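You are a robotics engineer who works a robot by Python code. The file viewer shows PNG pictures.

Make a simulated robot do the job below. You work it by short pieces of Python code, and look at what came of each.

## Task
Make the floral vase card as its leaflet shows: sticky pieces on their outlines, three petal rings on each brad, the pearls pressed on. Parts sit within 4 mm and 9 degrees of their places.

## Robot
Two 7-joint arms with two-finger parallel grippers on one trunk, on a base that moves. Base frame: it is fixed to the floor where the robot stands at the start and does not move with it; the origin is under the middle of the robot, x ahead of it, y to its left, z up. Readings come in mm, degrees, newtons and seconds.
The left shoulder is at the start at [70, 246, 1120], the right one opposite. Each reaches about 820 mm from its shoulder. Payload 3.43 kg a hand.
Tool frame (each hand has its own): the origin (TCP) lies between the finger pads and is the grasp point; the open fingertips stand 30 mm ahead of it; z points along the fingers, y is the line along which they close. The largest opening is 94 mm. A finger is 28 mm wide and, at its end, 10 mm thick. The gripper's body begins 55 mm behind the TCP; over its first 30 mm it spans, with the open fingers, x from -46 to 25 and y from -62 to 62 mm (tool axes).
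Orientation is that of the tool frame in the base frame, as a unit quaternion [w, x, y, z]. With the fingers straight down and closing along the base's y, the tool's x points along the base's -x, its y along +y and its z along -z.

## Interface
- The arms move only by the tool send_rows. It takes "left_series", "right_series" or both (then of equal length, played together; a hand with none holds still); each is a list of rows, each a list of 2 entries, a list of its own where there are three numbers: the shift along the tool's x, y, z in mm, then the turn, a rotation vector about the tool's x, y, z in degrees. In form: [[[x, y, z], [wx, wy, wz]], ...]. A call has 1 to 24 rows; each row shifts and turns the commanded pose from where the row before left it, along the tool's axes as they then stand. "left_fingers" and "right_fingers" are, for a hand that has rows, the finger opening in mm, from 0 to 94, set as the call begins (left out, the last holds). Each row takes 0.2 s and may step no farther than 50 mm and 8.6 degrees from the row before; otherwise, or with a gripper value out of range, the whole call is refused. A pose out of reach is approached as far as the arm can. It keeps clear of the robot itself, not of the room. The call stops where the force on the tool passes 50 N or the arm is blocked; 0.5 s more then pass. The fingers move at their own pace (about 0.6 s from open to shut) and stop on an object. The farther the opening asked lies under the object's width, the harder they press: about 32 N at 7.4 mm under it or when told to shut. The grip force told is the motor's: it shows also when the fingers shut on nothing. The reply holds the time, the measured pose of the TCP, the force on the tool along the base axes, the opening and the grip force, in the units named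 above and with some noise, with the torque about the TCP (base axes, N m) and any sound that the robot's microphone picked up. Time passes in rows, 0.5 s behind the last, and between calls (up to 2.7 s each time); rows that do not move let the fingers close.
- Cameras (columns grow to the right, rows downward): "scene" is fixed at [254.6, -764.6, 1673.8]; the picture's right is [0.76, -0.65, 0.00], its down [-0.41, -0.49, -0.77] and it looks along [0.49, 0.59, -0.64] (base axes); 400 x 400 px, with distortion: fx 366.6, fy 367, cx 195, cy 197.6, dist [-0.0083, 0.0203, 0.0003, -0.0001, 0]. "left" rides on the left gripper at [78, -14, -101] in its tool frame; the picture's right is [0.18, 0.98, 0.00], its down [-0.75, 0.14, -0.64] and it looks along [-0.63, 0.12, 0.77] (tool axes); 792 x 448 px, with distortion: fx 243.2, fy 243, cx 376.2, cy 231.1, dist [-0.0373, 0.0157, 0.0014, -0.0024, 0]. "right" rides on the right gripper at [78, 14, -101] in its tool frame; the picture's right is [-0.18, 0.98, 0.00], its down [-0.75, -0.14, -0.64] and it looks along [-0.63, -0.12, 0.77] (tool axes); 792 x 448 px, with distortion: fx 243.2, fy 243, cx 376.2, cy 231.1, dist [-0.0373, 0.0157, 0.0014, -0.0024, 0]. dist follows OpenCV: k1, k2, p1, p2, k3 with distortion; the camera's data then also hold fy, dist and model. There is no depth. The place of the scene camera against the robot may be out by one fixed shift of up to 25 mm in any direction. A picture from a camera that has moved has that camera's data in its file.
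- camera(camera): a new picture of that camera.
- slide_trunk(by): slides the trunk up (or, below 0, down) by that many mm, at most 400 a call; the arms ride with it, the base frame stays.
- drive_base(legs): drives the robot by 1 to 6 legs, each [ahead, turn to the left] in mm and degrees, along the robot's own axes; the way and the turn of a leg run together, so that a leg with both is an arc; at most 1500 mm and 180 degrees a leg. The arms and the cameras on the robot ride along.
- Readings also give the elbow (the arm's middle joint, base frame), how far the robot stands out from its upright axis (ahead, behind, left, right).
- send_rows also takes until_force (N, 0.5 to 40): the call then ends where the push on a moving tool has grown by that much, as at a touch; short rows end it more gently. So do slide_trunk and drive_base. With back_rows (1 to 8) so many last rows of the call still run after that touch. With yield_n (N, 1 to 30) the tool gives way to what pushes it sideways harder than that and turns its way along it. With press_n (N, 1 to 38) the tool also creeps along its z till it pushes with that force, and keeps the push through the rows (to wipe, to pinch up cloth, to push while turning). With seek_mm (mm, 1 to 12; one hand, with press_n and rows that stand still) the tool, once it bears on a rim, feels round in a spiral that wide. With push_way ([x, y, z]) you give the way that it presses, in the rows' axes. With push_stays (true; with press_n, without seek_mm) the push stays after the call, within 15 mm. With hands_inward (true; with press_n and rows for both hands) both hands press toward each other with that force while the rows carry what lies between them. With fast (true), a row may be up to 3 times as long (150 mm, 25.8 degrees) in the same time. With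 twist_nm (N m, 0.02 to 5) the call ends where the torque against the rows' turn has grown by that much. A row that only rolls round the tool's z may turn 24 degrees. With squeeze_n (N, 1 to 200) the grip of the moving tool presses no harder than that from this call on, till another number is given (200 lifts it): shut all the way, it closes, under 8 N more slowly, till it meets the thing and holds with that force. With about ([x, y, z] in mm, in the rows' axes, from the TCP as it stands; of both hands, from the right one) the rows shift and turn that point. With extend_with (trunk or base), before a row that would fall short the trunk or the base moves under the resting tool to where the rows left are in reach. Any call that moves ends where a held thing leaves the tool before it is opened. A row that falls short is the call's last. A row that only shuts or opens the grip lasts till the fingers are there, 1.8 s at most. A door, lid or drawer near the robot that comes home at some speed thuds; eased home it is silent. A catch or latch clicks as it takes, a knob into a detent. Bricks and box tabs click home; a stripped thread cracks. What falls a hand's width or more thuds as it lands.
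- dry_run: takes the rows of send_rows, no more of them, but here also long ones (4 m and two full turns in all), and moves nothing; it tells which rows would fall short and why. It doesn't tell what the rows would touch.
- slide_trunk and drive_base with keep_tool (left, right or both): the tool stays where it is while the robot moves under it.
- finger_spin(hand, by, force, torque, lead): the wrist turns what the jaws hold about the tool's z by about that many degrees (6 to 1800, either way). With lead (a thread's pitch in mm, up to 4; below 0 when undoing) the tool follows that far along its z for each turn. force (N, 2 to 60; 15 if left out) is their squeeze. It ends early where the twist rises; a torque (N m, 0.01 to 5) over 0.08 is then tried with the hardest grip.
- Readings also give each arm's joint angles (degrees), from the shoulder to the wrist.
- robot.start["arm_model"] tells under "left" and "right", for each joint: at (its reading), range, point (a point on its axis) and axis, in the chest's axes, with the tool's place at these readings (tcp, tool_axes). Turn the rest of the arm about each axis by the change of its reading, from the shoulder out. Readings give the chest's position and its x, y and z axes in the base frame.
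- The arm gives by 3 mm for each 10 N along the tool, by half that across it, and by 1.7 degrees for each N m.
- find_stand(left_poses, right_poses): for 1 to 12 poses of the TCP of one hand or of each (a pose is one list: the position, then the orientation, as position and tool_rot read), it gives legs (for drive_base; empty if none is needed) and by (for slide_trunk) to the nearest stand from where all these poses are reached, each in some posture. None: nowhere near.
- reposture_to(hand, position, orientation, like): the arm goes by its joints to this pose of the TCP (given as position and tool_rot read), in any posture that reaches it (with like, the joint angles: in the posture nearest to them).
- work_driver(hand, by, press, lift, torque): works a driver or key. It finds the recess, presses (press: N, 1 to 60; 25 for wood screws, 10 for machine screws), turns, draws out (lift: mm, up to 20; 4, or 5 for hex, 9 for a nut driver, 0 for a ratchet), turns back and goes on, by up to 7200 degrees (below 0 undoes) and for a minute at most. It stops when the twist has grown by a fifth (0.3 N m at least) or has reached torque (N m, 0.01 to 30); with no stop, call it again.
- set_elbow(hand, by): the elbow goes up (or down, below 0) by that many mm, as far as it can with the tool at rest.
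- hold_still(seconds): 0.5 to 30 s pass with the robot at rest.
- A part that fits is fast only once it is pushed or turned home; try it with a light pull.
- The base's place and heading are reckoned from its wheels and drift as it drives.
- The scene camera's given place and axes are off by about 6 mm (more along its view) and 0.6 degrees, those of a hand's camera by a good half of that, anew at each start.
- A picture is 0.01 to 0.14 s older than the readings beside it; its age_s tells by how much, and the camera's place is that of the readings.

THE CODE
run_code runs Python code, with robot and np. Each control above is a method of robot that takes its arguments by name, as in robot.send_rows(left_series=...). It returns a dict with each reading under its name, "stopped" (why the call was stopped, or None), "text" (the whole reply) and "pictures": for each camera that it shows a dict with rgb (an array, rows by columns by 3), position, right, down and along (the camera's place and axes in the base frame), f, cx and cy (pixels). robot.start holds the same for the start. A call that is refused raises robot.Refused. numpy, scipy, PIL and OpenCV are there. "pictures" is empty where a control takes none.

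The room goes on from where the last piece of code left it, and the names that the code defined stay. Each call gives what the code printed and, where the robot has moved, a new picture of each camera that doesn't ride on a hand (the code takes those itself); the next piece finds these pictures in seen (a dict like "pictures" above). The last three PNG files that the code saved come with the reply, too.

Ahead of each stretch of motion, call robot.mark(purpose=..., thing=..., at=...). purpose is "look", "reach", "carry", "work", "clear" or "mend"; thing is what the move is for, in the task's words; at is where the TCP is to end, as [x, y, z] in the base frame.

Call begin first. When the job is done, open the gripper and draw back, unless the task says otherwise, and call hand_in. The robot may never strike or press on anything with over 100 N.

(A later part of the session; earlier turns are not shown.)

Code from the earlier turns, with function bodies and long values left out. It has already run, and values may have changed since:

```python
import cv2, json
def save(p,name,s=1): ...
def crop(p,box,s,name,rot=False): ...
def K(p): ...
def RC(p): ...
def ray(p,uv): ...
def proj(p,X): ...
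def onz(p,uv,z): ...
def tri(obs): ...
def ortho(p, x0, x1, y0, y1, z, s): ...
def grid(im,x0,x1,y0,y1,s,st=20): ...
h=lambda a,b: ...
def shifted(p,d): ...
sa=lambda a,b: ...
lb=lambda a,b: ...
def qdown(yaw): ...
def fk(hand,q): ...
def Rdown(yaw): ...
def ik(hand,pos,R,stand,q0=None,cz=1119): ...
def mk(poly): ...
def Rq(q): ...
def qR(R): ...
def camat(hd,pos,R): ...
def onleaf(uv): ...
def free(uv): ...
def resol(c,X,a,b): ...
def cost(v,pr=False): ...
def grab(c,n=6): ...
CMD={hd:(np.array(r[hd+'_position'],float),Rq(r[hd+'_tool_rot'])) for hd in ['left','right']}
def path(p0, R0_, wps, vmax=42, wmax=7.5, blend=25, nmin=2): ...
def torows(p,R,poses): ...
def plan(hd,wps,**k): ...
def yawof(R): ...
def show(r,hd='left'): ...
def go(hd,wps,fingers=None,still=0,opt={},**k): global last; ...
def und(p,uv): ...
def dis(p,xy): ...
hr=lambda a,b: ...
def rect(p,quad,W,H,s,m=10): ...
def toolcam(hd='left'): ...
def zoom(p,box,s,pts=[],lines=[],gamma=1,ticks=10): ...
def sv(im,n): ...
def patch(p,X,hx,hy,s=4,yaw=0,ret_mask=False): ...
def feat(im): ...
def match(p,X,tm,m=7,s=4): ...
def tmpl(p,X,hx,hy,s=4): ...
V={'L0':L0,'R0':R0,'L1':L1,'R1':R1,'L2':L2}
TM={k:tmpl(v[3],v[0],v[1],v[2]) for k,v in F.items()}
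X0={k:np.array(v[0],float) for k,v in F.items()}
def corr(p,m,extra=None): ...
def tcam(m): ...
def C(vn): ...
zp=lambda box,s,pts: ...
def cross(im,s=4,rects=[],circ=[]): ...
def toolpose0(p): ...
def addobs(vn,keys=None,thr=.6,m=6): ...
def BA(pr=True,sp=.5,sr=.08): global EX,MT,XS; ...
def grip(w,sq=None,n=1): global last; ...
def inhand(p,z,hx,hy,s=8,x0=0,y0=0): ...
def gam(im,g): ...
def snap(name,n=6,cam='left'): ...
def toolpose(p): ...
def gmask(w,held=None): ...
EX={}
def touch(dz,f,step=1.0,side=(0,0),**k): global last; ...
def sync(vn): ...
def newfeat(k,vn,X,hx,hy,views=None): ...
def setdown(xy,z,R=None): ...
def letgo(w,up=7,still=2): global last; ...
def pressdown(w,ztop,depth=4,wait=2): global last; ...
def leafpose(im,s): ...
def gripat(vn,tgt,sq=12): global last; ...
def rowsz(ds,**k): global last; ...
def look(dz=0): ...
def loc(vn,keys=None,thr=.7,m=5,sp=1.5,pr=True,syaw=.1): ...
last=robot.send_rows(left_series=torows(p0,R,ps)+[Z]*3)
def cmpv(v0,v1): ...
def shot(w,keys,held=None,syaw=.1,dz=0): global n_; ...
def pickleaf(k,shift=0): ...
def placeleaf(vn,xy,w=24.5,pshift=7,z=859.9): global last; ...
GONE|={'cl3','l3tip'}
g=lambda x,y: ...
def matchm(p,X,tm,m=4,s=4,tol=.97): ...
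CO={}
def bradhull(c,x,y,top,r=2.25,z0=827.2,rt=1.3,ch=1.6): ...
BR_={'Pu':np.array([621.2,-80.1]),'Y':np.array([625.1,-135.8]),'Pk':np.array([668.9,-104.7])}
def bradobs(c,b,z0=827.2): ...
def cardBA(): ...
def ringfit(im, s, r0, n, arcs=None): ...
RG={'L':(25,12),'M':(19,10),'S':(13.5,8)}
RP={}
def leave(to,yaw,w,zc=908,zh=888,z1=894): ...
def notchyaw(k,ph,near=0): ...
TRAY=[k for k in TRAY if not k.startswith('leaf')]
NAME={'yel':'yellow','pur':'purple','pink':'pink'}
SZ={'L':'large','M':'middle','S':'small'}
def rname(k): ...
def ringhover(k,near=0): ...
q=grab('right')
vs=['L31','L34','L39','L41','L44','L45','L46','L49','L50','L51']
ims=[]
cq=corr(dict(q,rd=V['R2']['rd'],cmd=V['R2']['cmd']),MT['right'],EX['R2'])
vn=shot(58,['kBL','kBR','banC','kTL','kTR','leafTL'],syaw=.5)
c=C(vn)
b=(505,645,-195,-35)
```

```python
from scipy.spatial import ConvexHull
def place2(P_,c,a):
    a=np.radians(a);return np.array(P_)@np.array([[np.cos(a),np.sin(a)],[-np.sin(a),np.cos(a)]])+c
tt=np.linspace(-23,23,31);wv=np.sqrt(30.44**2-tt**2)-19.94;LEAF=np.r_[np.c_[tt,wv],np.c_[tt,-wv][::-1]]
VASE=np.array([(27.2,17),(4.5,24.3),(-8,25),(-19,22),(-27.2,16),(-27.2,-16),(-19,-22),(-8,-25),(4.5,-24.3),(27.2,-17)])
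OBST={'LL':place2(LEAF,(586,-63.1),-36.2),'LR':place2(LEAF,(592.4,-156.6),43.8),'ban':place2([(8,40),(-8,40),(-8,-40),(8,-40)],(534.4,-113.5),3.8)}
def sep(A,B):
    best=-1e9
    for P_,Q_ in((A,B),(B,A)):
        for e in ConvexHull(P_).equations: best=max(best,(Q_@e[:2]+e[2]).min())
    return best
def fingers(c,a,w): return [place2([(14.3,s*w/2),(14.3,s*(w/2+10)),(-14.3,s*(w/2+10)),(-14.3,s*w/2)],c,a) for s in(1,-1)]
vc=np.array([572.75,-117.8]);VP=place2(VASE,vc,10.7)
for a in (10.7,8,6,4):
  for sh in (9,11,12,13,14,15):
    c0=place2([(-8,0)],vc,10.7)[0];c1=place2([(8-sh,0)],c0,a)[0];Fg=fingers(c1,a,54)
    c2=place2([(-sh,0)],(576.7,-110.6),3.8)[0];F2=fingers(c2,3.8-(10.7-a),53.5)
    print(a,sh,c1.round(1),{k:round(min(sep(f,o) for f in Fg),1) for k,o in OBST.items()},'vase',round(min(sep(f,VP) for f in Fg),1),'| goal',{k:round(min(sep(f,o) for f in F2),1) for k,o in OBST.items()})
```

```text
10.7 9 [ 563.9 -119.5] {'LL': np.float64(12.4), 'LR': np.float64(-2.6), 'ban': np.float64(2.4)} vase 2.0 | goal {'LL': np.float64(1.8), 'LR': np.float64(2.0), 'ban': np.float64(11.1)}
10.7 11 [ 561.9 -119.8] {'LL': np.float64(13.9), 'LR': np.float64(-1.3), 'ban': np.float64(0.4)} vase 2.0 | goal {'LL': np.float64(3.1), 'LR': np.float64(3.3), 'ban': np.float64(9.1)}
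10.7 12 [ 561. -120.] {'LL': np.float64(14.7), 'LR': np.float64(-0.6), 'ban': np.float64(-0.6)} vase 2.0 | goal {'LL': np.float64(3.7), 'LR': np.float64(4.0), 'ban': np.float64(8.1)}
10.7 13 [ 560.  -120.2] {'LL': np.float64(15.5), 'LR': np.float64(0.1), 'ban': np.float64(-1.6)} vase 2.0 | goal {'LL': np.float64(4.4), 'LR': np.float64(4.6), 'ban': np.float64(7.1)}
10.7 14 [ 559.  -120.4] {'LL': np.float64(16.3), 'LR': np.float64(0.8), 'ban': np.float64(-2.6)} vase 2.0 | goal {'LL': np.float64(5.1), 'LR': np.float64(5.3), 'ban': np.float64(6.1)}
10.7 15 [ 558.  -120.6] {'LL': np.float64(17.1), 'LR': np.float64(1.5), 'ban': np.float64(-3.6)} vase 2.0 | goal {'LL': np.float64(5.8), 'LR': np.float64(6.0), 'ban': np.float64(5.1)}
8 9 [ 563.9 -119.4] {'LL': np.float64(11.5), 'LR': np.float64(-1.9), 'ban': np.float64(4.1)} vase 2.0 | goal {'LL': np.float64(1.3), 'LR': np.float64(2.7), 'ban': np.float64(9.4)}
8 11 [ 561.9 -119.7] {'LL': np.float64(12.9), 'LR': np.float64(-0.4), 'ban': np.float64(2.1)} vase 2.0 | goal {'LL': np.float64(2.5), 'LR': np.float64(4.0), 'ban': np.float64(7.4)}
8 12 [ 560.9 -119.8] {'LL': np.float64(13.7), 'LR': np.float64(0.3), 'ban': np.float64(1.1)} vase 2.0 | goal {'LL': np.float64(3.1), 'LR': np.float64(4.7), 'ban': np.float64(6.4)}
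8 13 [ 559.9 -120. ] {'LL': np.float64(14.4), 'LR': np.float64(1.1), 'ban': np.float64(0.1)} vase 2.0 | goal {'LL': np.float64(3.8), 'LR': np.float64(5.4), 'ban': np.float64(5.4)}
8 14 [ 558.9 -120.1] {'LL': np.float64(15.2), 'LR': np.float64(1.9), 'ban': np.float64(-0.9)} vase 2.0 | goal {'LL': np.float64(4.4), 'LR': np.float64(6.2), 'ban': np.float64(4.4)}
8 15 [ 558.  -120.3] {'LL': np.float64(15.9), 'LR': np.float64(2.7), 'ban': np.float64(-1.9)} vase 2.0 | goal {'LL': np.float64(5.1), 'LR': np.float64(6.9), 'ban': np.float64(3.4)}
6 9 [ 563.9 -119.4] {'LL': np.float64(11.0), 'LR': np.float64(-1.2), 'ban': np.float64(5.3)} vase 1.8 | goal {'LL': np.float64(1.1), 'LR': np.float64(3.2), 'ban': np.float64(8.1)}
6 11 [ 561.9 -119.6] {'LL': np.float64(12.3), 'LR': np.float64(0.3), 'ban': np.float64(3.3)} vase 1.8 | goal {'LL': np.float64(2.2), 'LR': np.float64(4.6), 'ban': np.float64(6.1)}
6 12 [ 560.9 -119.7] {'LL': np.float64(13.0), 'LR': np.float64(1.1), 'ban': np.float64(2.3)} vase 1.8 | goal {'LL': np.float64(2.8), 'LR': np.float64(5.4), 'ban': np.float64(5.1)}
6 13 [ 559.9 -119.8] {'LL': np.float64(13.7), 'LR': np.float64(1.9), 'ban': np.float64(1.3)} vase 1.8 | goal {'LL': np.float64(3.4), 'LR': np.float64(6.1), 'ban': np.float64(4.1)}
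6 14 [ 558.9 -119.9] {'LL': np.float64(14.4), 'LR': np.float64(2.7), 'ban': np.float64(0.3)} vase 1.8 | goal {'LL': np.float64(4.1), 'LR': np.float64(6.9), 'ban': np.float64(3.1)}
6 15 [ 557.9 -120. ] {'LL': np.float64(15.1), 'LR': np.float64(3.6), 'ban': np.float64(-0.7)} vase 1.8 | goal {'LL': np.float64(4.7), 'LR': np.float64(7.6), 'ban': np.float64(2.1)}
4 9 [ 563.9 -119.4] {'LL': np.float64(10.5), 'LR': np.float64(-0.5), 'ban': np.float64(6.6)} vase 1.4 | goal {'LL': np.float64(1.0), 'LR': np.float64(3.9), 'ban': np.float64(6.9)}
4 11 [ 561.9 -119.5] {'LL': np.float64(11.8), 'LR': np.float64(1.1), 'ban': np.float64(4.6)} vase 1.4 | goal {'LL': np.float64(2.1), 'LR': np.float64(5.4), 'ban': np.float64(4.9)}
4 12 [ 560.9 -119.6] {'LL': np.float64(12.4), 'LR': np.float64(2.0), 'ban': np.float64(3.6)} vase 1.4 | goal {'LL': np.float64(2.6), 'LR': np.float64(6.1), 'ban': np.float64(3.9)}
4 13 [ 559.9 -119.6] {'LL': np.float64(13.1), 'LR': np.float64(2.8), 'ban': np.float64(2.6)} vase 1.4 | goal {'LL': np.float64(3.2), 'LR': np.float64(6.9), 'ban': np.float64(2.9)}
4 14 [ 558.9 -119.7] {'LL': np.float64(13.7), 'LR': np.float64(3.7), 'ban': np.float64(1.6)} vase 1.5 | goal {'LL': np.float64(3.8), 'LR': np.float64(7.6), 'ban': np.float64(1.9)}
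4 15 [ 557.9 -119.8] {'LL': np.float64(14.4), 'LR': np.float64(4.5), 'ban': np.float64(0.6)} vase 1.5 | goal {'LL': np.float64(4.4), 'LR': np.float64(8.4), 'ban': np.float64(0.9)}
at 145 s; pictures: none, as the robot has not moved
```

```python
KB=['kBL','kBR','banC']
sync(vn)
go('left',[([560.3,-119.8,873],Rdown(6.2)),([560.3,-119.8,865],None)],fingers=54,vmax=16)
vn=shot(54,KB,syaw=.5);sync(vn)
go('left',[([560.3,-119.8,859.5],None)],vmax=4,opt=dict(until_force=4))
vn=shot(54,KB,syaw=.5)
assert last['stopped'] is None and C(vn)['t'][2]<860.3
grip(0,14)
vn=shot(49,KB,syaw=.5);b=(505,645,-195,-35);sv(grid(ortho(C(vn),*b,830.2,7),*b,7,10),'b.png')
```

```text
t 146.0 stop None pos [559.7, -120.4, 864.6] cmd [ 560.3 -119.8  865. ] yaw 6.2 zax [ 0.002  0.004 -1.   ] F [-0.1, 0.6, -0.7] w 54.4 gf 0.1 q [118.4, -3.6, 49.7, 90.0, -37.0, -63.1, 101.9]
   ["left joints allow a turn about the tool's z of: [300.0, -90.0]"]
L54 true [ 561.22 -119.83  864.6 ] true-cmd [ 0.92 -0.03 -0.4 ] sd [0.15 0.15 0.31] yaw 6.20 {'kBL': [-0.0, 0.0], 'kBR': [0.0, 0.0], 'banC': [-0.0, -0.1]}
t 146.9 stop None pos [558.6, -119.3, 859.9] cmd [ 560.3 -119.8  859.5] yaw 6.2 zax [ 0.004  0.002 -1.   ] F [0.5, -1.1, 0.7] w 54.4 gf 0.1 q [118.1, -4.0, 49.3, 90.0, -37.4, -62.3, 102.0]
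   ["left joints allow a turn about the tool's z of: [300.0, -90.0]"]
L55 true [ 560.01 -120.43  860.2 ] true-cmd [-0.29 -0.63  0.7 ] sd [0.14 0.14 0.3 ] yaw 6.19 {'kBL': [0.0, 0.1], 'kBR': [-0.0, 0.0], 'banC': [0.0, -0.1]}
t 147.4 stop None pos [559.1, -119.4, 860.4] cmd [ 560.3 -119.8  859.5] yaw 6.2 zax [ 0.004  0.002 -1.   ] F [0.4, -0.2, 0.4] w 49.0 gf 9.5 q [118.0, -3.9, 49.3, 89.9, -37.4, -62.4, 101.9]
   ["left joints allow a turn about the tool's z of: [300.0, -90.0]"]
L56 true [ 560.92 -119.76  859.89] true-cmd [0.62 0.04 0.39] sd [0.14 0.14 0.29] yaw 6.18 {'kBL': [0.0, 0.1], 'kBR': [0.0, 0.0], 'banC': [-0.0, -0.1]}
at 147 s; pictures: scene, b.png
```

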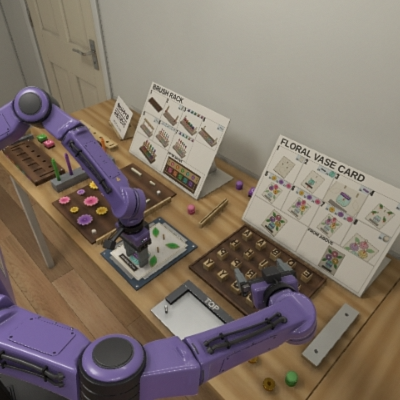

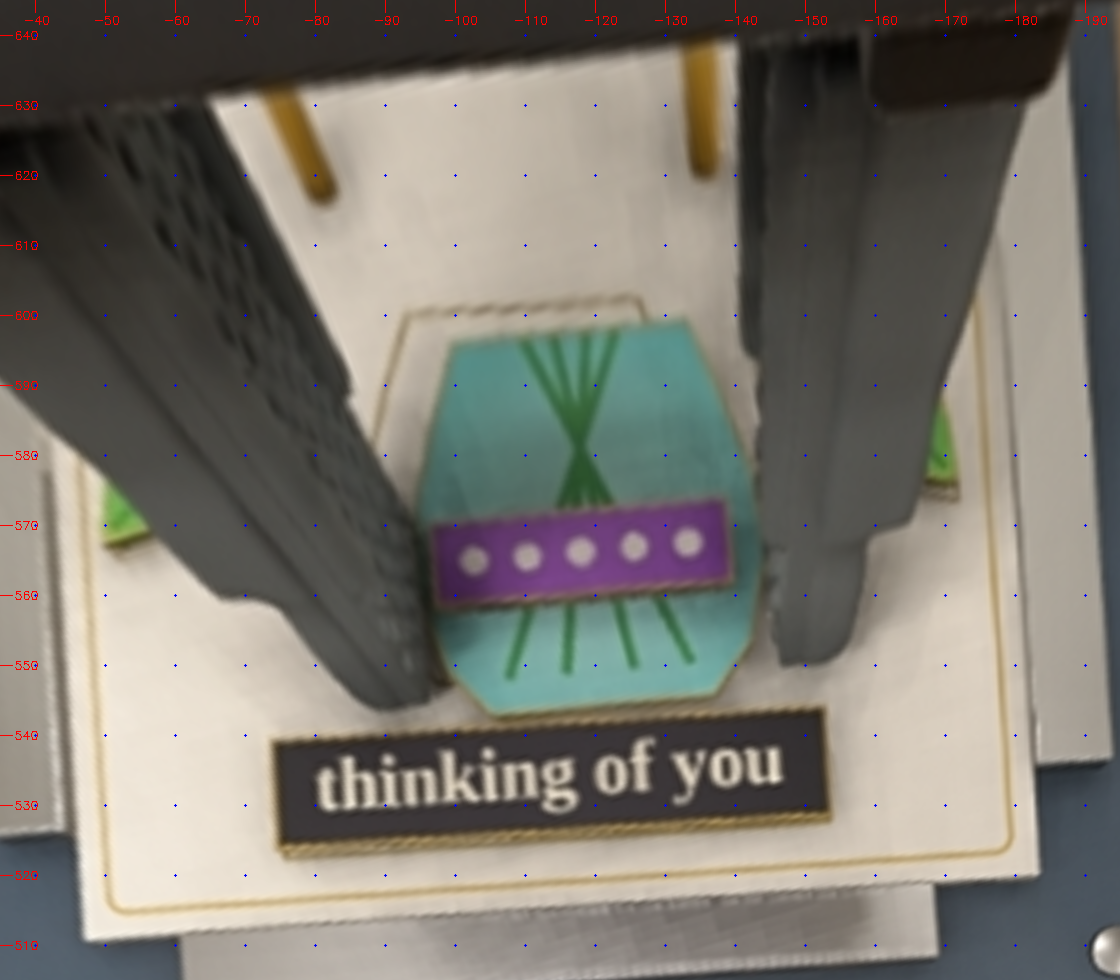

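```python
c53=C('L53')
ol=np.array([onz(c53,proj(c53,np.array([x,y,830.2])),827.2) for x,y in [(600.6,-92.8),(602.9,-126.2),(547.7,-97.4)]]);print(ol)
ex=np.array([np.cos(np.radians(3.8)),np.sin(np.radians(3.8))]);ey=np.array([-ex[1],ex[0]])
oc=(ol[0,:2]+ol[1,:2])/2;oc=oc+ex*((ol[2,:2]-oc)@ex)/2;print('outline centre',oc)
c=sync(vn);rel=place2([c['t'][:2]-[571.1,-118.7]],(0,0),3.8-5.3)[0];tg=oc+rel;print(tg)
p0=CMD['left'][0]
go('left',[(p0+[.8,.3,2.2],None),(np.r_[tg,862],Rdown(6.2-1.5))],vmax=6,blend=2)
vn=shot(49,KB,syaw=.5);c=C(vn);print(c['t'])
sv(np.hstack([cross(patch(c,np.r_[oc,z],45,40,9,3.8),9,[(27.2,25)]) for z in (830.2+c['t'][2]-859.89,827.2)]),'a.png')
```

```text
[[ 602.77357759  -91.91310786  827.2       ]
 [ 605.11678193 -125.9405101   827.2       ]
 [ 548.87987763  -96.59951655  827.2       ]]
outline centre [ 576.94104923 -110.72042135]
[ 566.73614737 -111.50963662]
t 148.5 stop None pos [564.1, -112.1, 861.5] cmd [ 566.7 -111.5  862. ] yaw 4.7 zax [ 0.002  0.004 -1.   ] F [-0.2, -1.0, -0.2] w 49.1 gf 12.3 q [118.2, -2.4, 49.0, 90.6, -37.8, -62.5, 99.7]
   ["left joints allow a turn about the tool's z of: [300.0, -90.0]"]
L57 true [ 566.05 -111.82  861.43] true-cmd [-0.69 -0.32 -0.57] sd [0.13 0.14 0.29] yaw 4.87 {'kBL': [-0.0, 0.0], 'kBR': [-0.0, 0.0], 'banC': [0.0, -0.0]}
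[ 566.05076849 -111.82499252  861.43472394]
at 149 s; pictures: scene, a.png
```

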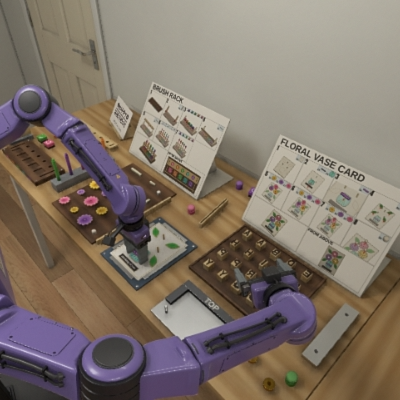

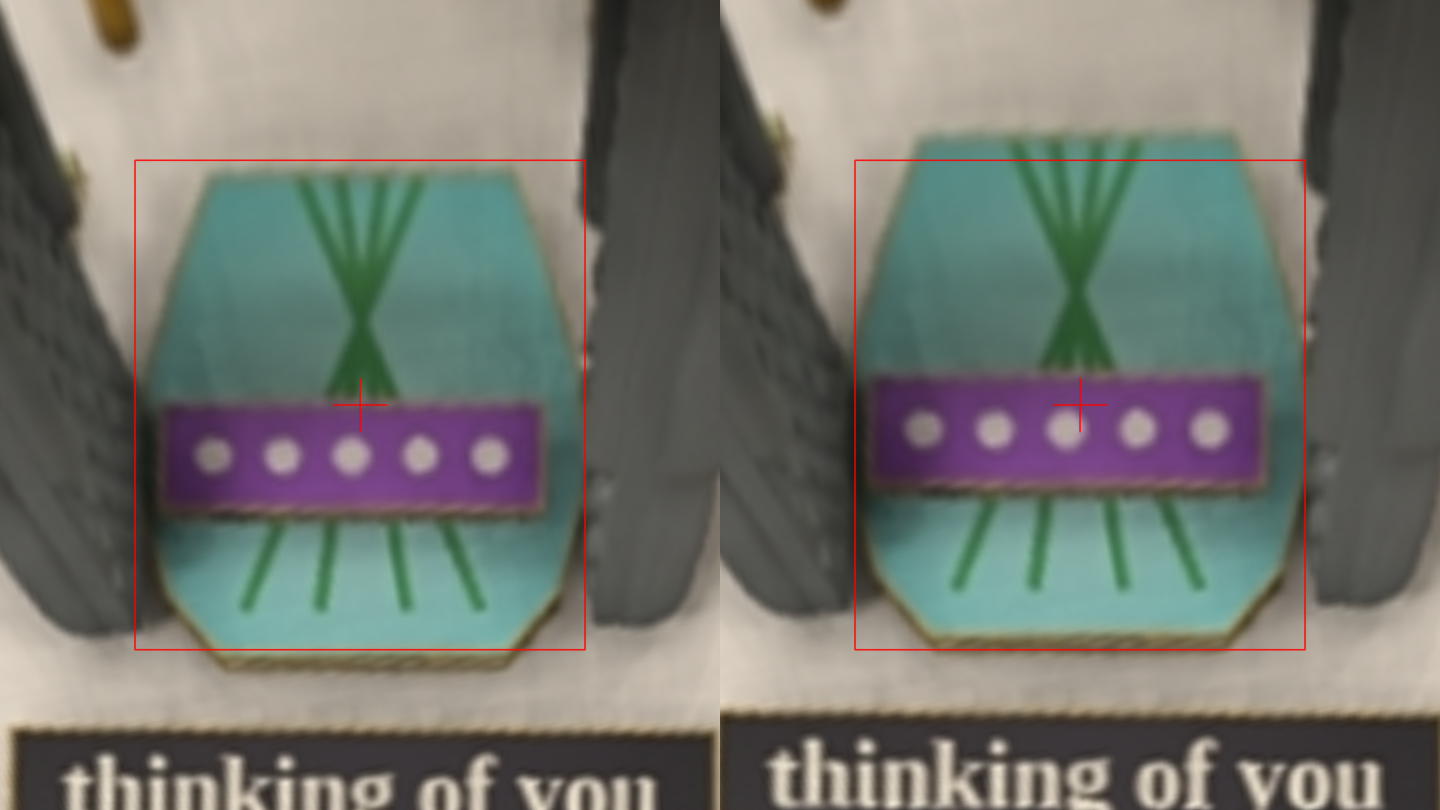

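```python
c=sync(vn);p0=CMD['left'][0]
go('left',[(p0+[.9,.3,-.6],None),(np.r_[p0[:2]+[.9,.3],859.8],None)],nmin=2,blend=0)
letgo(53,up=11)
def pressat(xy,ztcp,via=None,depth=5.5,fingers=None,wait=0):
    global last
    p,R=CMD['left'];xy=np.array(xy,float)
    wps=([] if via is None else [(np.array(v,float),None) for v in via])+[(np.r_[xy,ztcp+4],None)]
    ps=[(p,R)]*wait+path(p,R,wps,vmax=26,blend=8)+[(np.r_[xy,ztcp+z],R) for z in (0,-depth/2,-depth,-depth,-depth)]
    k={} if fingers is None else dict(left_fingers=fingers,squeeze_n=200)
    last=robot.send_rows(left_series=torows(p,R,ps),**k);CMD['left']=ps[-1];show(last)
pressat((570.8,-110.4),865,fingers=8,wait=1)
pressat((593,-109.6),862,via=[(570.8,-110.4,872),(590,-109.8,872)])
vn=shot(8,KB+['leafTL','kTL','kTR'],syaw=.5,dz=5.5);c=C(vn)
sv(cross(patch(c,np.r_[oc,830.2],55,75,8,3.8),8,[(27.2,25)]),'a.png')
```

```text
t 149.2 stop None pos [564.6, -110.1, 860.1] cmd [ 567.  -111.5  859.8] yaw 4.7 zax [-0.     0.004 -1.   ] F [0.2, 0.6, -0.9] w 49.1 gf 12.3 q [118.1, -2.4, 48.9, 90.5, -37.9, -62.4, 99.5]
   ["left joints allow a turn about the tool's z of: [300.0, -90.0]"]
t 150.5 stop None pos [564.8, -109.7, 870.7] cmd [ 567.  -111.5  870.8] yaw 4.7 zax [ 0.002  0.004 -1.   ] F [0.2, 0.5, 0.1] w 53.0 gf 0.0 q [119.4, -2.0, 49.4, 91.0, -36.6, -63.3, 99.5]
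   ["left joints allow a turn about the tool's z of: [300.0, -90.0]"]
t 152.4 stop None pos [569.5, -109.5, 864.3] cmd [ 570.8 -110.4  859.5] yaw 4.7 zax [ 0.004  0.002 -1.   ] F [1.2, 0.6, 9.0] w 7.3 gf 0.0 q [117.9, -1.5, 49.6, 90.1, -38.1, -63.6, 99.6]
   ["left joints allow a turn about the tool's z of: [300.0, -90.0]"]
t 154.3 stop None pos [592.7, -109.6, 862.4] cmd [ 593.  -109.6  856.5] yaw 4.7 zax [ 0.002  0.004 -1.   ] F [0.1, 1.8, 11.1] w 7.3 gf 0.2 q [115.9, -1.9, 48.7, 85.2, -36.4, -65.2, 96.0]
   ["left joints allow a turn about the tool's z of: [290.0, -100.0]"]
L58 true [ 592.81 -109.03  861.85] true-cmd [-0.19  0.57 -0.15] sd [0.15 0.3  0.52] yaw 4.76 {'kBL': [-0.0, -0.0], 'banC': [0.0, 0.0]}
at 154 s; pictures: scene, a.png
```

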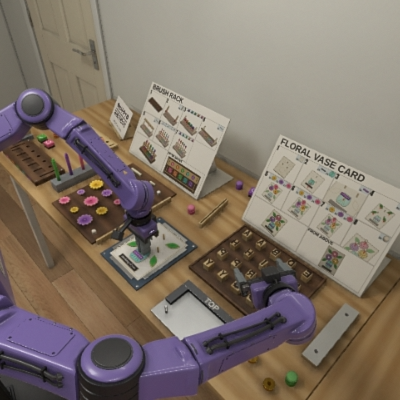

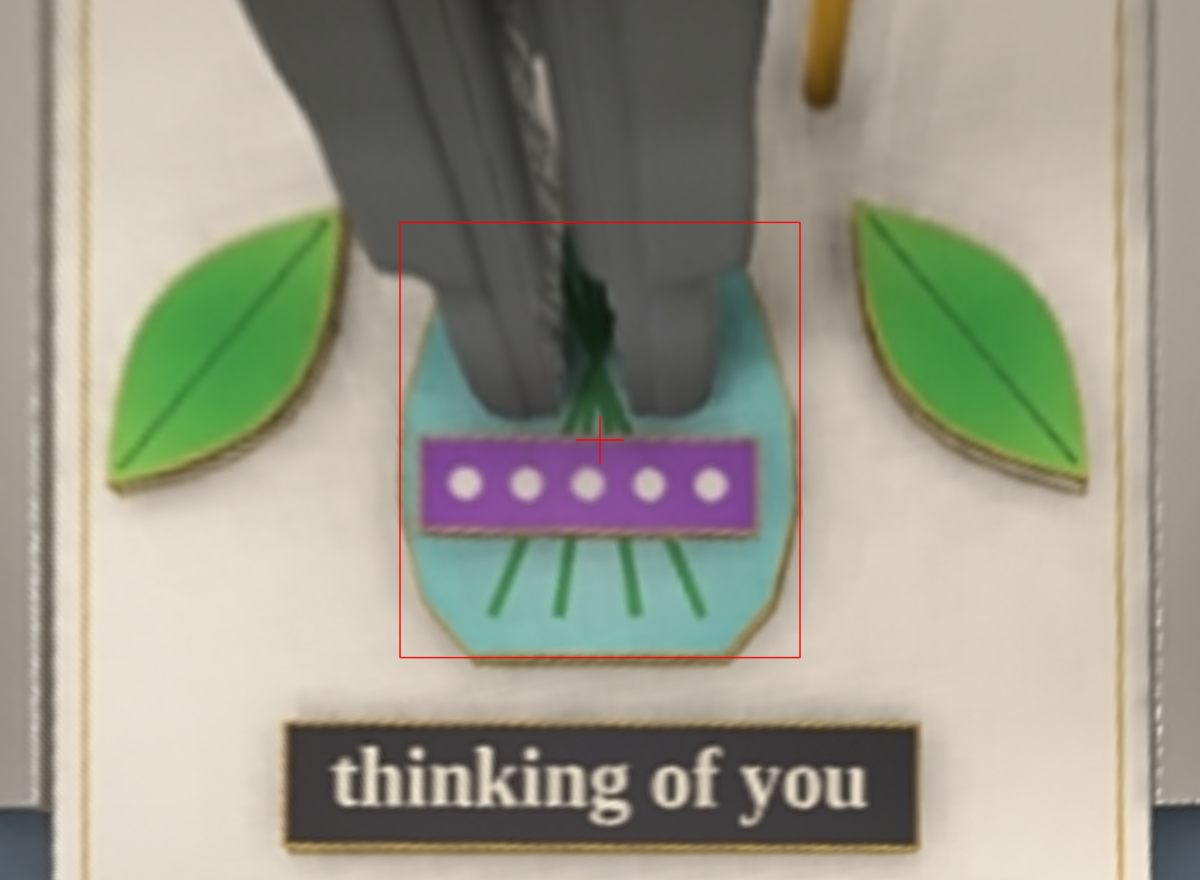

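```python
for k in ['vC','vC2','bandC']: GONE.add(k)
newfeat('leafLL',vn,(584,-61,829.7),18,15,[vn]);newfeat('leafLR',vn,(590,-159,829.7),17,15,[vn])
newfeat('bandC',vn,(570.6,-109.7,833.1),4.5,19,[vn]);GONE.discard('bandC')
robot.mark(purpose='mend',thing='the leaves, pressed on again',at=[592.4,-156.6,861.5])
pressat((592.4,-156.6),861.5,via=[(593,-109.6,872),(592.4,-152,872)],depth=6.5)
pressat((672.3,-145),861.5,via=[(592.4,-156.6,872),(605,-165,874),(655,-163,874),(671,-147,872)],depth=6.5)
vn2=shot(8,['leafTL','kTL','kTR','leafLL','leafLR'],syaw=.5,dz=6.5);save(V[vn2],'a.png',2)
pressat((586,-62.6),861.5,via=[(672.3,-145,893),(590,-66,893),(586,-62.6,880)],depth=6.5)
vn3=shot(8,KB+['leafLR','bandC'],syaw=.5,dz=6.5);save(V[vn3],'b.png',2)
```

```text
leafLL []
leafLR ['L58']
bandC ['L58']
t 156.4 stop None pos [591.5, -154.6, 862.7] cmd [ 592.4 -156.6  855. ] yaw 4.7 zax [ 0.004  0.002 -1.   ] F [0.4, 2.7, 14.5] w 7.3 gf 0.1 q [112.1, -9.4, 50.7, 74.7, -33.5, -69.4, 97.1]
   ["left joints allow a turn about the tool's z of: [290.0, -80.0]"]
t 158.7 stop None pos [672.7, -144.5, 861.9] cmd [ 672.3 -145.   855. ] yaw 4.7 zax [ 0.004  0.002 -1.   ] F [-0.8, 1.5, 12.6] w 7.3 gf 0.0 q [103.1, -10.4, 50.4, 53.9, -30.0, -78.8, 86.5]
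   ["left joints allow a turn about the tool's z of: [270.0, -100.0]"]
L59 true [ 671.97 -144.98  862.5 ] true-cmd [-0.33  0.02  1.  ] sd [0.32 0.35 0.4 ] yaw 4.83 {'leafTL': [0.5, 0.2], 'kTL': [-0.4, -0.1], 'leafLL': [-0.1, -0.1]}
t 161.6 stop None pos [585.4, -61.6, 861.0] cmd [586.  -62.6 855. ] yaw 4.7 zax [ 0.004  0.004 -1.   ] F [-1.1, 1.8, 14.3] w 7.3 gf 0.0 q [119.0, 5.9, 47.1, 95.6, -41.4, -61.9, 96.6]
   ["left joints allow a turn about the tool's z of: [290.0, -100.0]"]
L60 true [585.15 -62.12 861.94] true-cmd [-0.85  0.48  0.44] sd [0.14 0.13 0.3 ] yaw 4.65 {'kBL': [-0.0, -0.1], 'banC': [0.1, 0.1], 'leafLR': [-0.1, -0.1], 'bandC': [0.0, 0.1]}
at 162 s; pictures: scene, a.png, b.png
```

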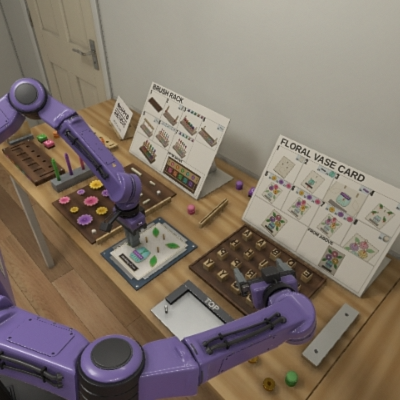

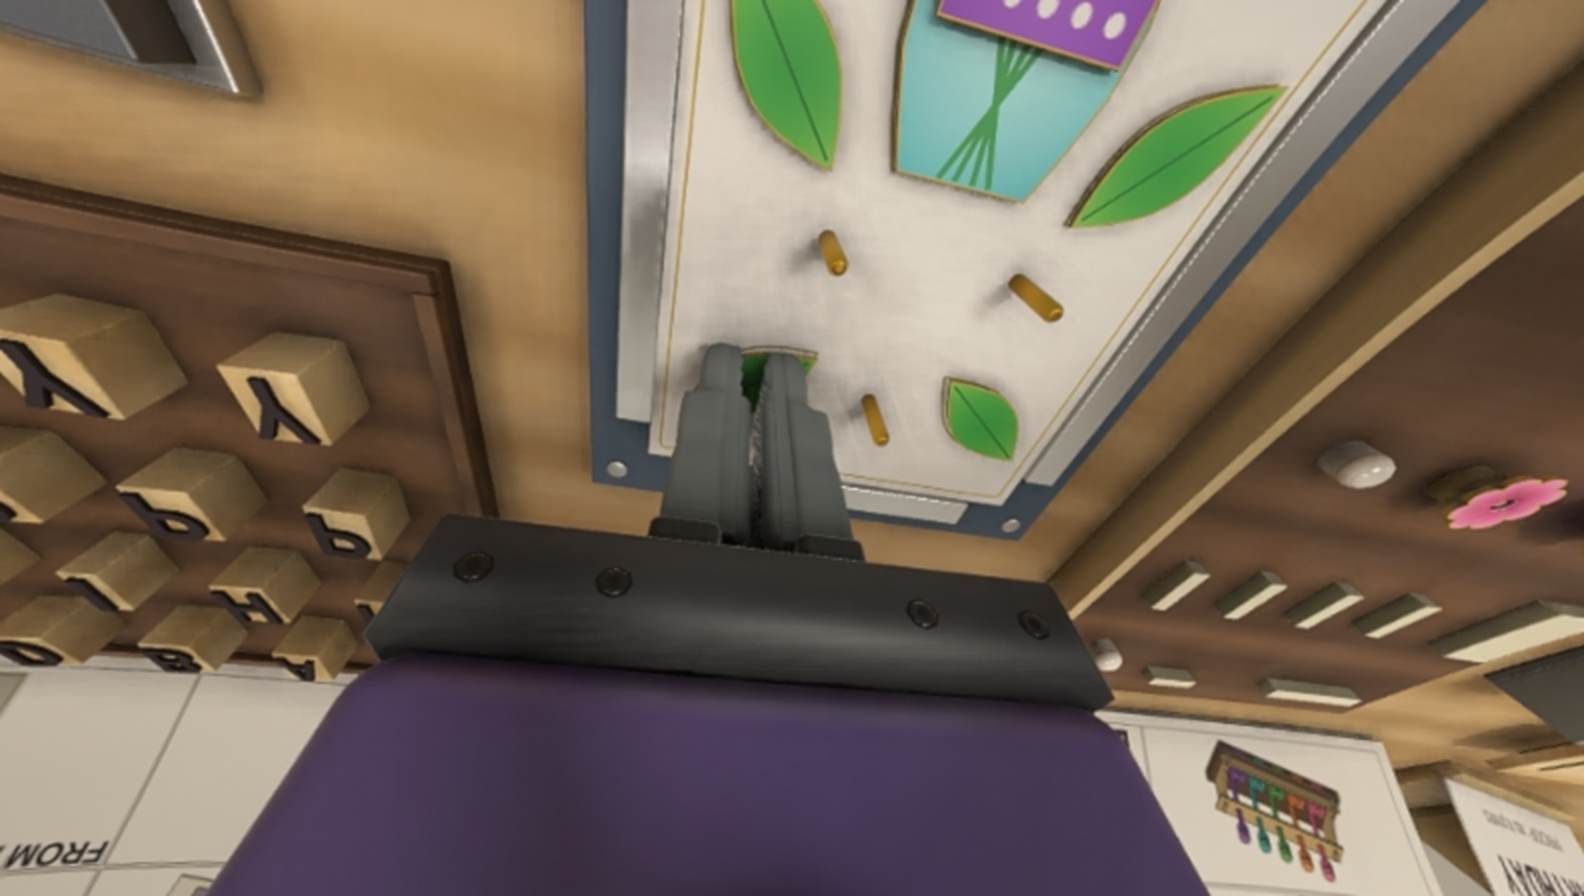

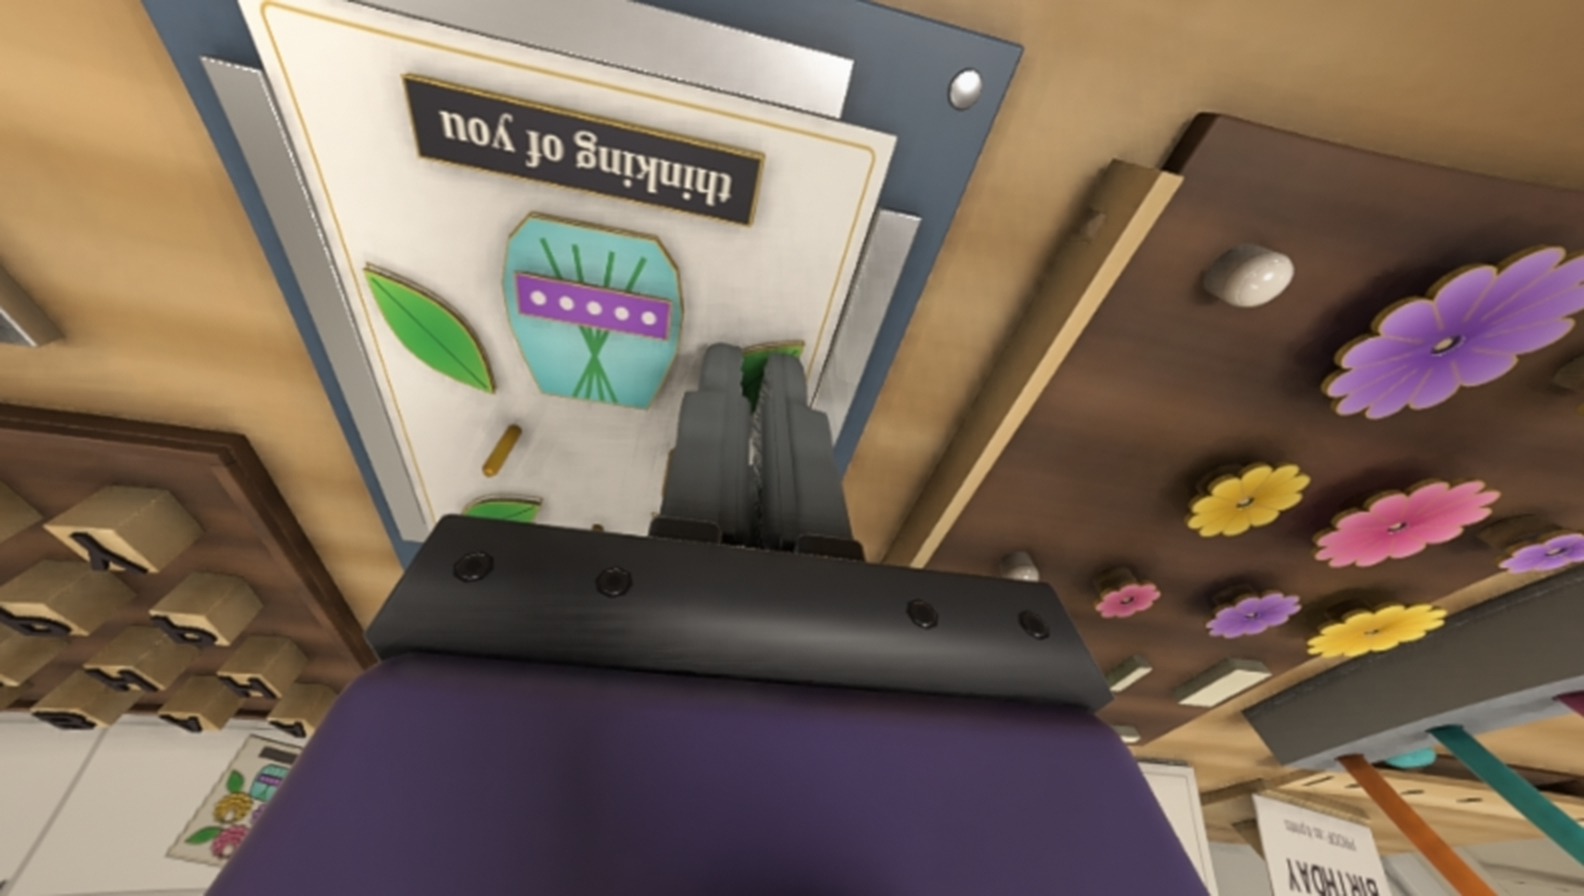

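```python
for key in [q for q in CO if q[1] in('vC','vC2','bandC')]: del CO[key]
newfeat('vC',vn3,(589,-110,830.1),9,9,[vn3]);GONE.discard('vC')
newfeat('leafLL',vn2,(581,-58,829.7),15,12,[vn2]);newfeat('leafLR',vn3,(586,-162,829.7),14,14,[vn3])
newfeat('vB',vn3,(556,-112,830.1),6,15,[vn3])
CARD=['kBL','kBR','banC','bandC','vC','vB','kTR','kTL','leafTL','leafLL','leafLR']
for v in ['L53','L58','L59','L60']:
    c=C(v);o=[]
    for k in (KB if v=='L53' else CARD):
        mm=matchm(c,XS[k],TM[k],tol=.99)
        if mm and mm[1]>.75: CO[v,k]=mm[0];o.append(k)
    for k,b in BR_.items():
        ob=bradobs(c,b)
        if ob and .8<ob[2]<1.2: CO[v,'b'+k]=ob[0];o.append((k,ob[1].round(1).tolist()))
    print(v,o)
cardBA()
def ringhover(k,near=0):
    X,ph=RP[k];yaw=notchyaw(k,ph,near);r0,n=RG[k[-1]]
    robot.mark(purpose='reach',thing=rname(k),at=[float(X[0]),float(X[1]),868.6])
    depart(X,yaw,2*r0+8,zh=890)
    vn=shot(2*r0+8,TRAY);c=C(vn)
    im=patch(c,X,36,36,8,yaw);o=ringfit(im,8,r0,n,arcs=[(180,125),(0,35)]);print('ring',o)
    a=np.radians(yaw);cen=X+np.r_[np.array([[np.cos(a),-np.sin(a)],[np.sin(a),np.cos(a)]])@o[0],0];RP[k]=(cen,o[2]+yaw);print(RP[k],'yaw',yaw,notchyaw(k,o[2]+yaw,yaw))
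    sv(cross(patch(c,cen,36,36,8,yaw),8,circ=[r0,3]),'a.png')
    return vn
def depart(to,yaw,w,zc=908,zh=888):
    # straight up first with the fingers as they are; they change only once they are above everything
    if abs(w-last['left_gripper_width'])<2.5: return leave(to,yaw,None,zc=zc,zh=zh,z1=898)
    p0=CMD['left'][0];to=np.array(to[:2],float);d=to-p0[:2];L=np.linalg.norm(d);u=d/L;y0=yawof(CMD['left'][1])
    go('left',[(np.r_[p0[:2],max(892,p0[2]+14)],None)],vmax=30)
    return go('left',[(np.r_[p0[:2]+u*min(35,L*.3),zc],Rdown(y0+(yaw-y0)*.2)),(np.r_[to-u*min(22,L*.2),max(zc-3,zh+6)],Rdown(y0+(yaw-y0)*.92)),(np.r_[to,zh],Rdown(yaw))],fingers=w,blend=24,opt=dict(squeeze_n=200))
def ringgrab(k,vn,sq=15):
    X,ph=RP[k];r0,n=RG[k[-1]];c=sync(vn);tg=np.r_[X[:2],868.5];R=Rdown(notchyaw(k,ph,yawof(CMD['left'][1])))
    go('left',[(tg+[0,0,9],R),(tg,None)],vmax=16)
    v2=shot(2*r0+8,TRAY);gripat(v2,tg,sq);GONE.add(k)
    if k=='yelL': GONE.add('yelLt')
    if k=='purM': GONE.add('purMt')
    v3=shot(2*r0,TRAY,(r0+2,r0));zt=C(v3)['t'][2]-839.3
    return inring(v3,k,zt)
def inring(v,k,zt,name='b.png'):
    r0,n=RG[k[-1]];im=inhand(V[v],zt,36,36,8);o=ringfit(im,8,r0,n,arcs=[(180,62),(0,35)])
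    cen=np.array([-o[0][0],o[0][1]]);print('in hand: centre (tool x,y)',cen.round(2),'z %.2f'%zt,'radius %.2f phase %.1f res %.2f'%o[1:4])
    sv(cross(gam(inhand(V[v],zt,r0+6,r0+12,12,x0=cen[0],y0=cen[1]),.8),12,circ=[r0,3]),name)
    return cen,zt,o[2]
vn=ringhover('yelL')
H=ringgrab('yelL',vn)
```

```text
vC ['L60']
leafLL ['L59']
leafLR ['L60']
vB ['L60']
L53 ['kBL', 'kBR', 'banC', ('Pu', [-0.1, -0.0]), ('Y', [-0.1, 0.1])]
L58 ['kBL', 'banC', 'bandC', 'vB', 'leafLL', 'leafLR']
L59 ['vC', 'kTL', 'leafTL', 'leafLL', ('Pu', [0.4, -0.2]), ('Y', [-0.5, 0.2]), ('Pk', [0.0, 0.3])]
L60 ['kBL', 'banC', 'bandC', 'vC', 'vB', 'leafLR', ('Y', [-0.2, 0.3])]
L26 {'kTR': [-0.0, 0.4]}
bPk [-0.12  0.07  0.04]; bPu [-0.08  0.02  0.1 ]; bY [-0.05  0.08  0.  ]; banC [-0.01  0.04 -0.03]; bandC [-0.08  0.05 -0.  ]; cl3 [-0.04  0.02 -0.  ]; cl4 [-0.01  0.09  0.  ]; kBL [-0. -0.  0.]; kBR [-0.    0.09  0.  ]; kTL [-0.19 -0.01  0.  ]; kTR [-0.12  0.13 -0.  ]; l3tip [-0.03  0.02 -0.01]; l4tip [-0.01  0.09  0.  ]; leafLL [ 0.22  0.19 -0.32]; leafLR [ 0.02  0.03 -0.08]; leafTL [ 0.07  0.1  -0.52]; vB [-0.05  0.09  0.03]; vC [-0.18  0.14  0.15]
{'Pu': array([620.81839198, -79.46626219]), 'Y': array([ 624.46943451, -135.38737908]), 'Pk': array([ 668.57159874, -104.42315699])} [np.float64(56.04), np.float64(53.88), np.float64(53.89)]
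t 162.7 stop None pos [584.5, -62.8, 893.1] cmd [586.  -62.6 892. ] yaw 4.7 zax [-0.     0.004 -1.   ] F [-0.4, -0.3, 0.4] w 7.3 gf 0.1 q [123.1, 7.0, 48.4, 96.8, -37.0, -65.1, 96.1]
   ["left joints allow a turn about the tool's z of: [300.0, -100.0]"]
t 165.2 stop None pos [632.1, 266.9, 891.1] cmd [633.5 265.6 890. ] yaw -7.0 zax [ 0.002 -0.    -1.   ] F [-0.1, -0.5, 0.7] w 58.1 gf 0.0 q [136.8, 60.5, 27.7, 109.9, -53.6, -77.1, 57.0]
   ["left joints allow a turn about the tool's z of: [240.0, -200.0]"]
L61 true [632.23 265.84 890.53] true-cmd [-1.28  0.19  0.53] sd [0.16 0.15 0.27] yaw -6.91 {'yelL': [0.0, -0.3], 'pinkS': [0.1, 0.1], 'purS': [-0.0, 0.1], 'yelM': [-0.1, -0.0], 'yelLt': [0.0, 0.0]}
ring (array([0.08809056, 0.01080994]), np.float64(24.91078008200237), np.float64(14.8353443301217), 0.08864698191072673, np.float64(5.353989962710973))
(array([633.6034228 , 265.64554041, 839.3       ]), np.float64(7.761054854763813)) yaw -7.074289475357887 -7.238945145236187
t 166.2 stop None pos [634.4, 266.3, 868.8] cmd [633.6 265.6 868.5] yaw -7.2 zax [ 0.002  0.002 -1.   ] F [0.0, 1.1, -0.7] w 58.1 gf 0.0 q [133.2, 59.2, 27.7, 108.8, -55.9, -73.2, 55.5]
   ["left joints allow a turn about the tool's z of: [230.0, -200.0]"]
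L62 true [634.25 265.35 868.97] true-cmd [ 0.65 -0.3   0.47] sd [0.15 0.16 0.38] yaw -7.30 {'pinkS': [-0.1, -0.1], 'purS': [0.0, 0.1]}
t 167.4 stop None pos [631.6, 265.7, 868.9] cmd [633.6 265.6 868.5] yaw -7.2 zax [ 0.002  0.002 -1.   ] F [-0.9, -0.5, -0.1] w 47.1 gf 15.6 q [133.3, 59.2, 27.6, 108.9, -56.0, -73.1, 55.5]
   ["left joints allow a turn about the tool's z of: [230.0, -200.0]"]
L63 true [633.51 265.19 868.69] true-cmd [-0.09 -0.45  0.19] sd [0.15 0.16 0.38] yaw -7.31 {'pinkS': [-0.1, -0.1], 'purS': [0.0, 0.1]}
in hand: centre (tool x,y) [-0.39  0.01] z 29.39 radius 24.97 phase -14.2 res 0.09
at 167 s; pictures: scene, a.png, b.png
```

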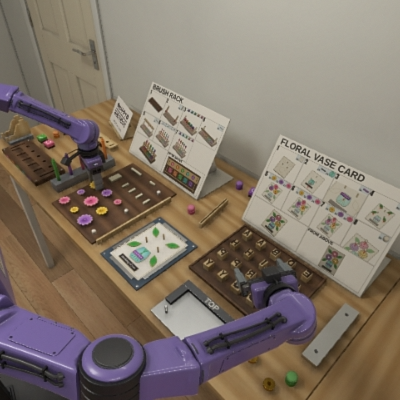

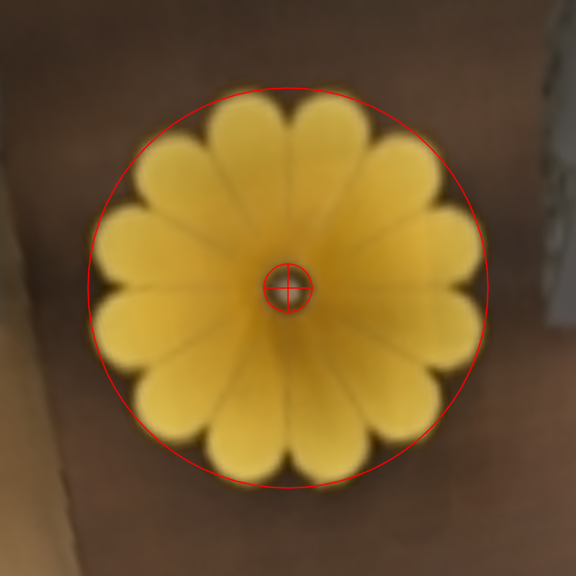

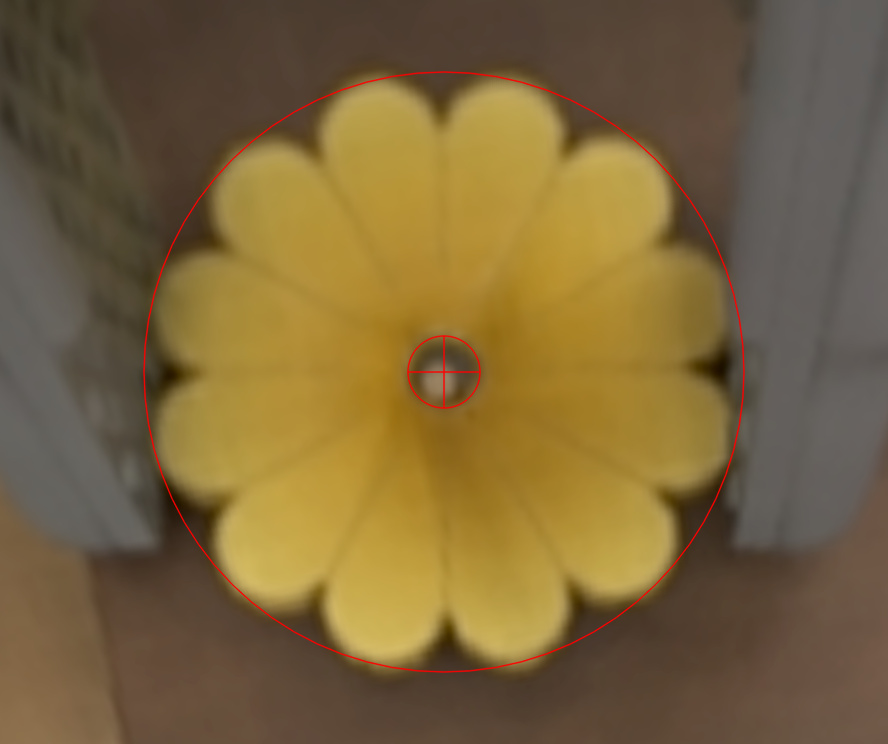

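```python
def rcam():
    q=grab('right');return corr(dict(q,rd=V['R2']['rd'],cmd=V['R2']['cmd']),MT['right'],EX['R2']) if False else dict(C('R2'),rgb=q['rgb'])
def side(b,name='c.png',hw=34,z=850):
    q=rcam();u=proj(q,np.r_[b,z]).astype(int);sv(zoom(q,(u[0]-hw,u[1]-24,u[0]+hw,u[1]+24),14,ticks=0,gamma=.85)[::-1,::-1],name);return q
def tcpfor(b,cen,R): return np.array(b)-(R@np.r_[cen,0])[:2]
def ringcarry(k,b,yaw,H,zh=891):
    r0,n=RG[k[-1]];xy=tcpfor(BR_[b],H[0],Rdown(yaw))
    robot.mark(purpose='carry',thing=rname(k),at=[float(xy[0]),float(xy[1]),{'L':862.5,'M':868.5,'S':874.5}[k[-1]]])
    leave(xy,yaw,None,zc=912,zh=zh,z1=900)
    vn=shot(2*r0-2,CARD,(r0+3,r0),syaw=.5);side(BR_[b]);save(V[vn],'a.png',2)
    return vn
vn=ringcarry('yelL','Y',-12,H)
H2=inring(vn,'yelL',H[1])
```

```text
t 170.6 stop None pos [624.0, -134.7, 890.0] cmd [ 624.1 -135.3  891. ] yaw -11.8 zax [ 0.002 -0.    -1.   ] F [-0.3, -0.1, -0.5] w 47.1 gf 15.6 q [112.3, -3.9, 53.5, 73.3, -33.2, -75.4, 78.5]
   ["left joints allow a turn about the tool's z of: [280.0, -110.0]"]
L64 true [ 624.42 -134.17  890.8 ] true-cmd [ 0.33  1.15 -0.2 ] sd [0.15 0.17 0.35] yaw -11.79 {'bandC': [-0.1, 0.1], 'vC': [0.0, 0.0], 'vB': [-0.1, -0.1], 'kTR': [0.3, 0.1], 'leafLL': [0.0, 0.2], 'leafLR': [-0.0, -0.4]}
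in hand: centre (tool x,y) [-0.21 -0.1 ] z 29.39 radius 24.36 phase -14.3 res 0.09
at 171 s; pictures: scene, c.png, a.png, b.png
```

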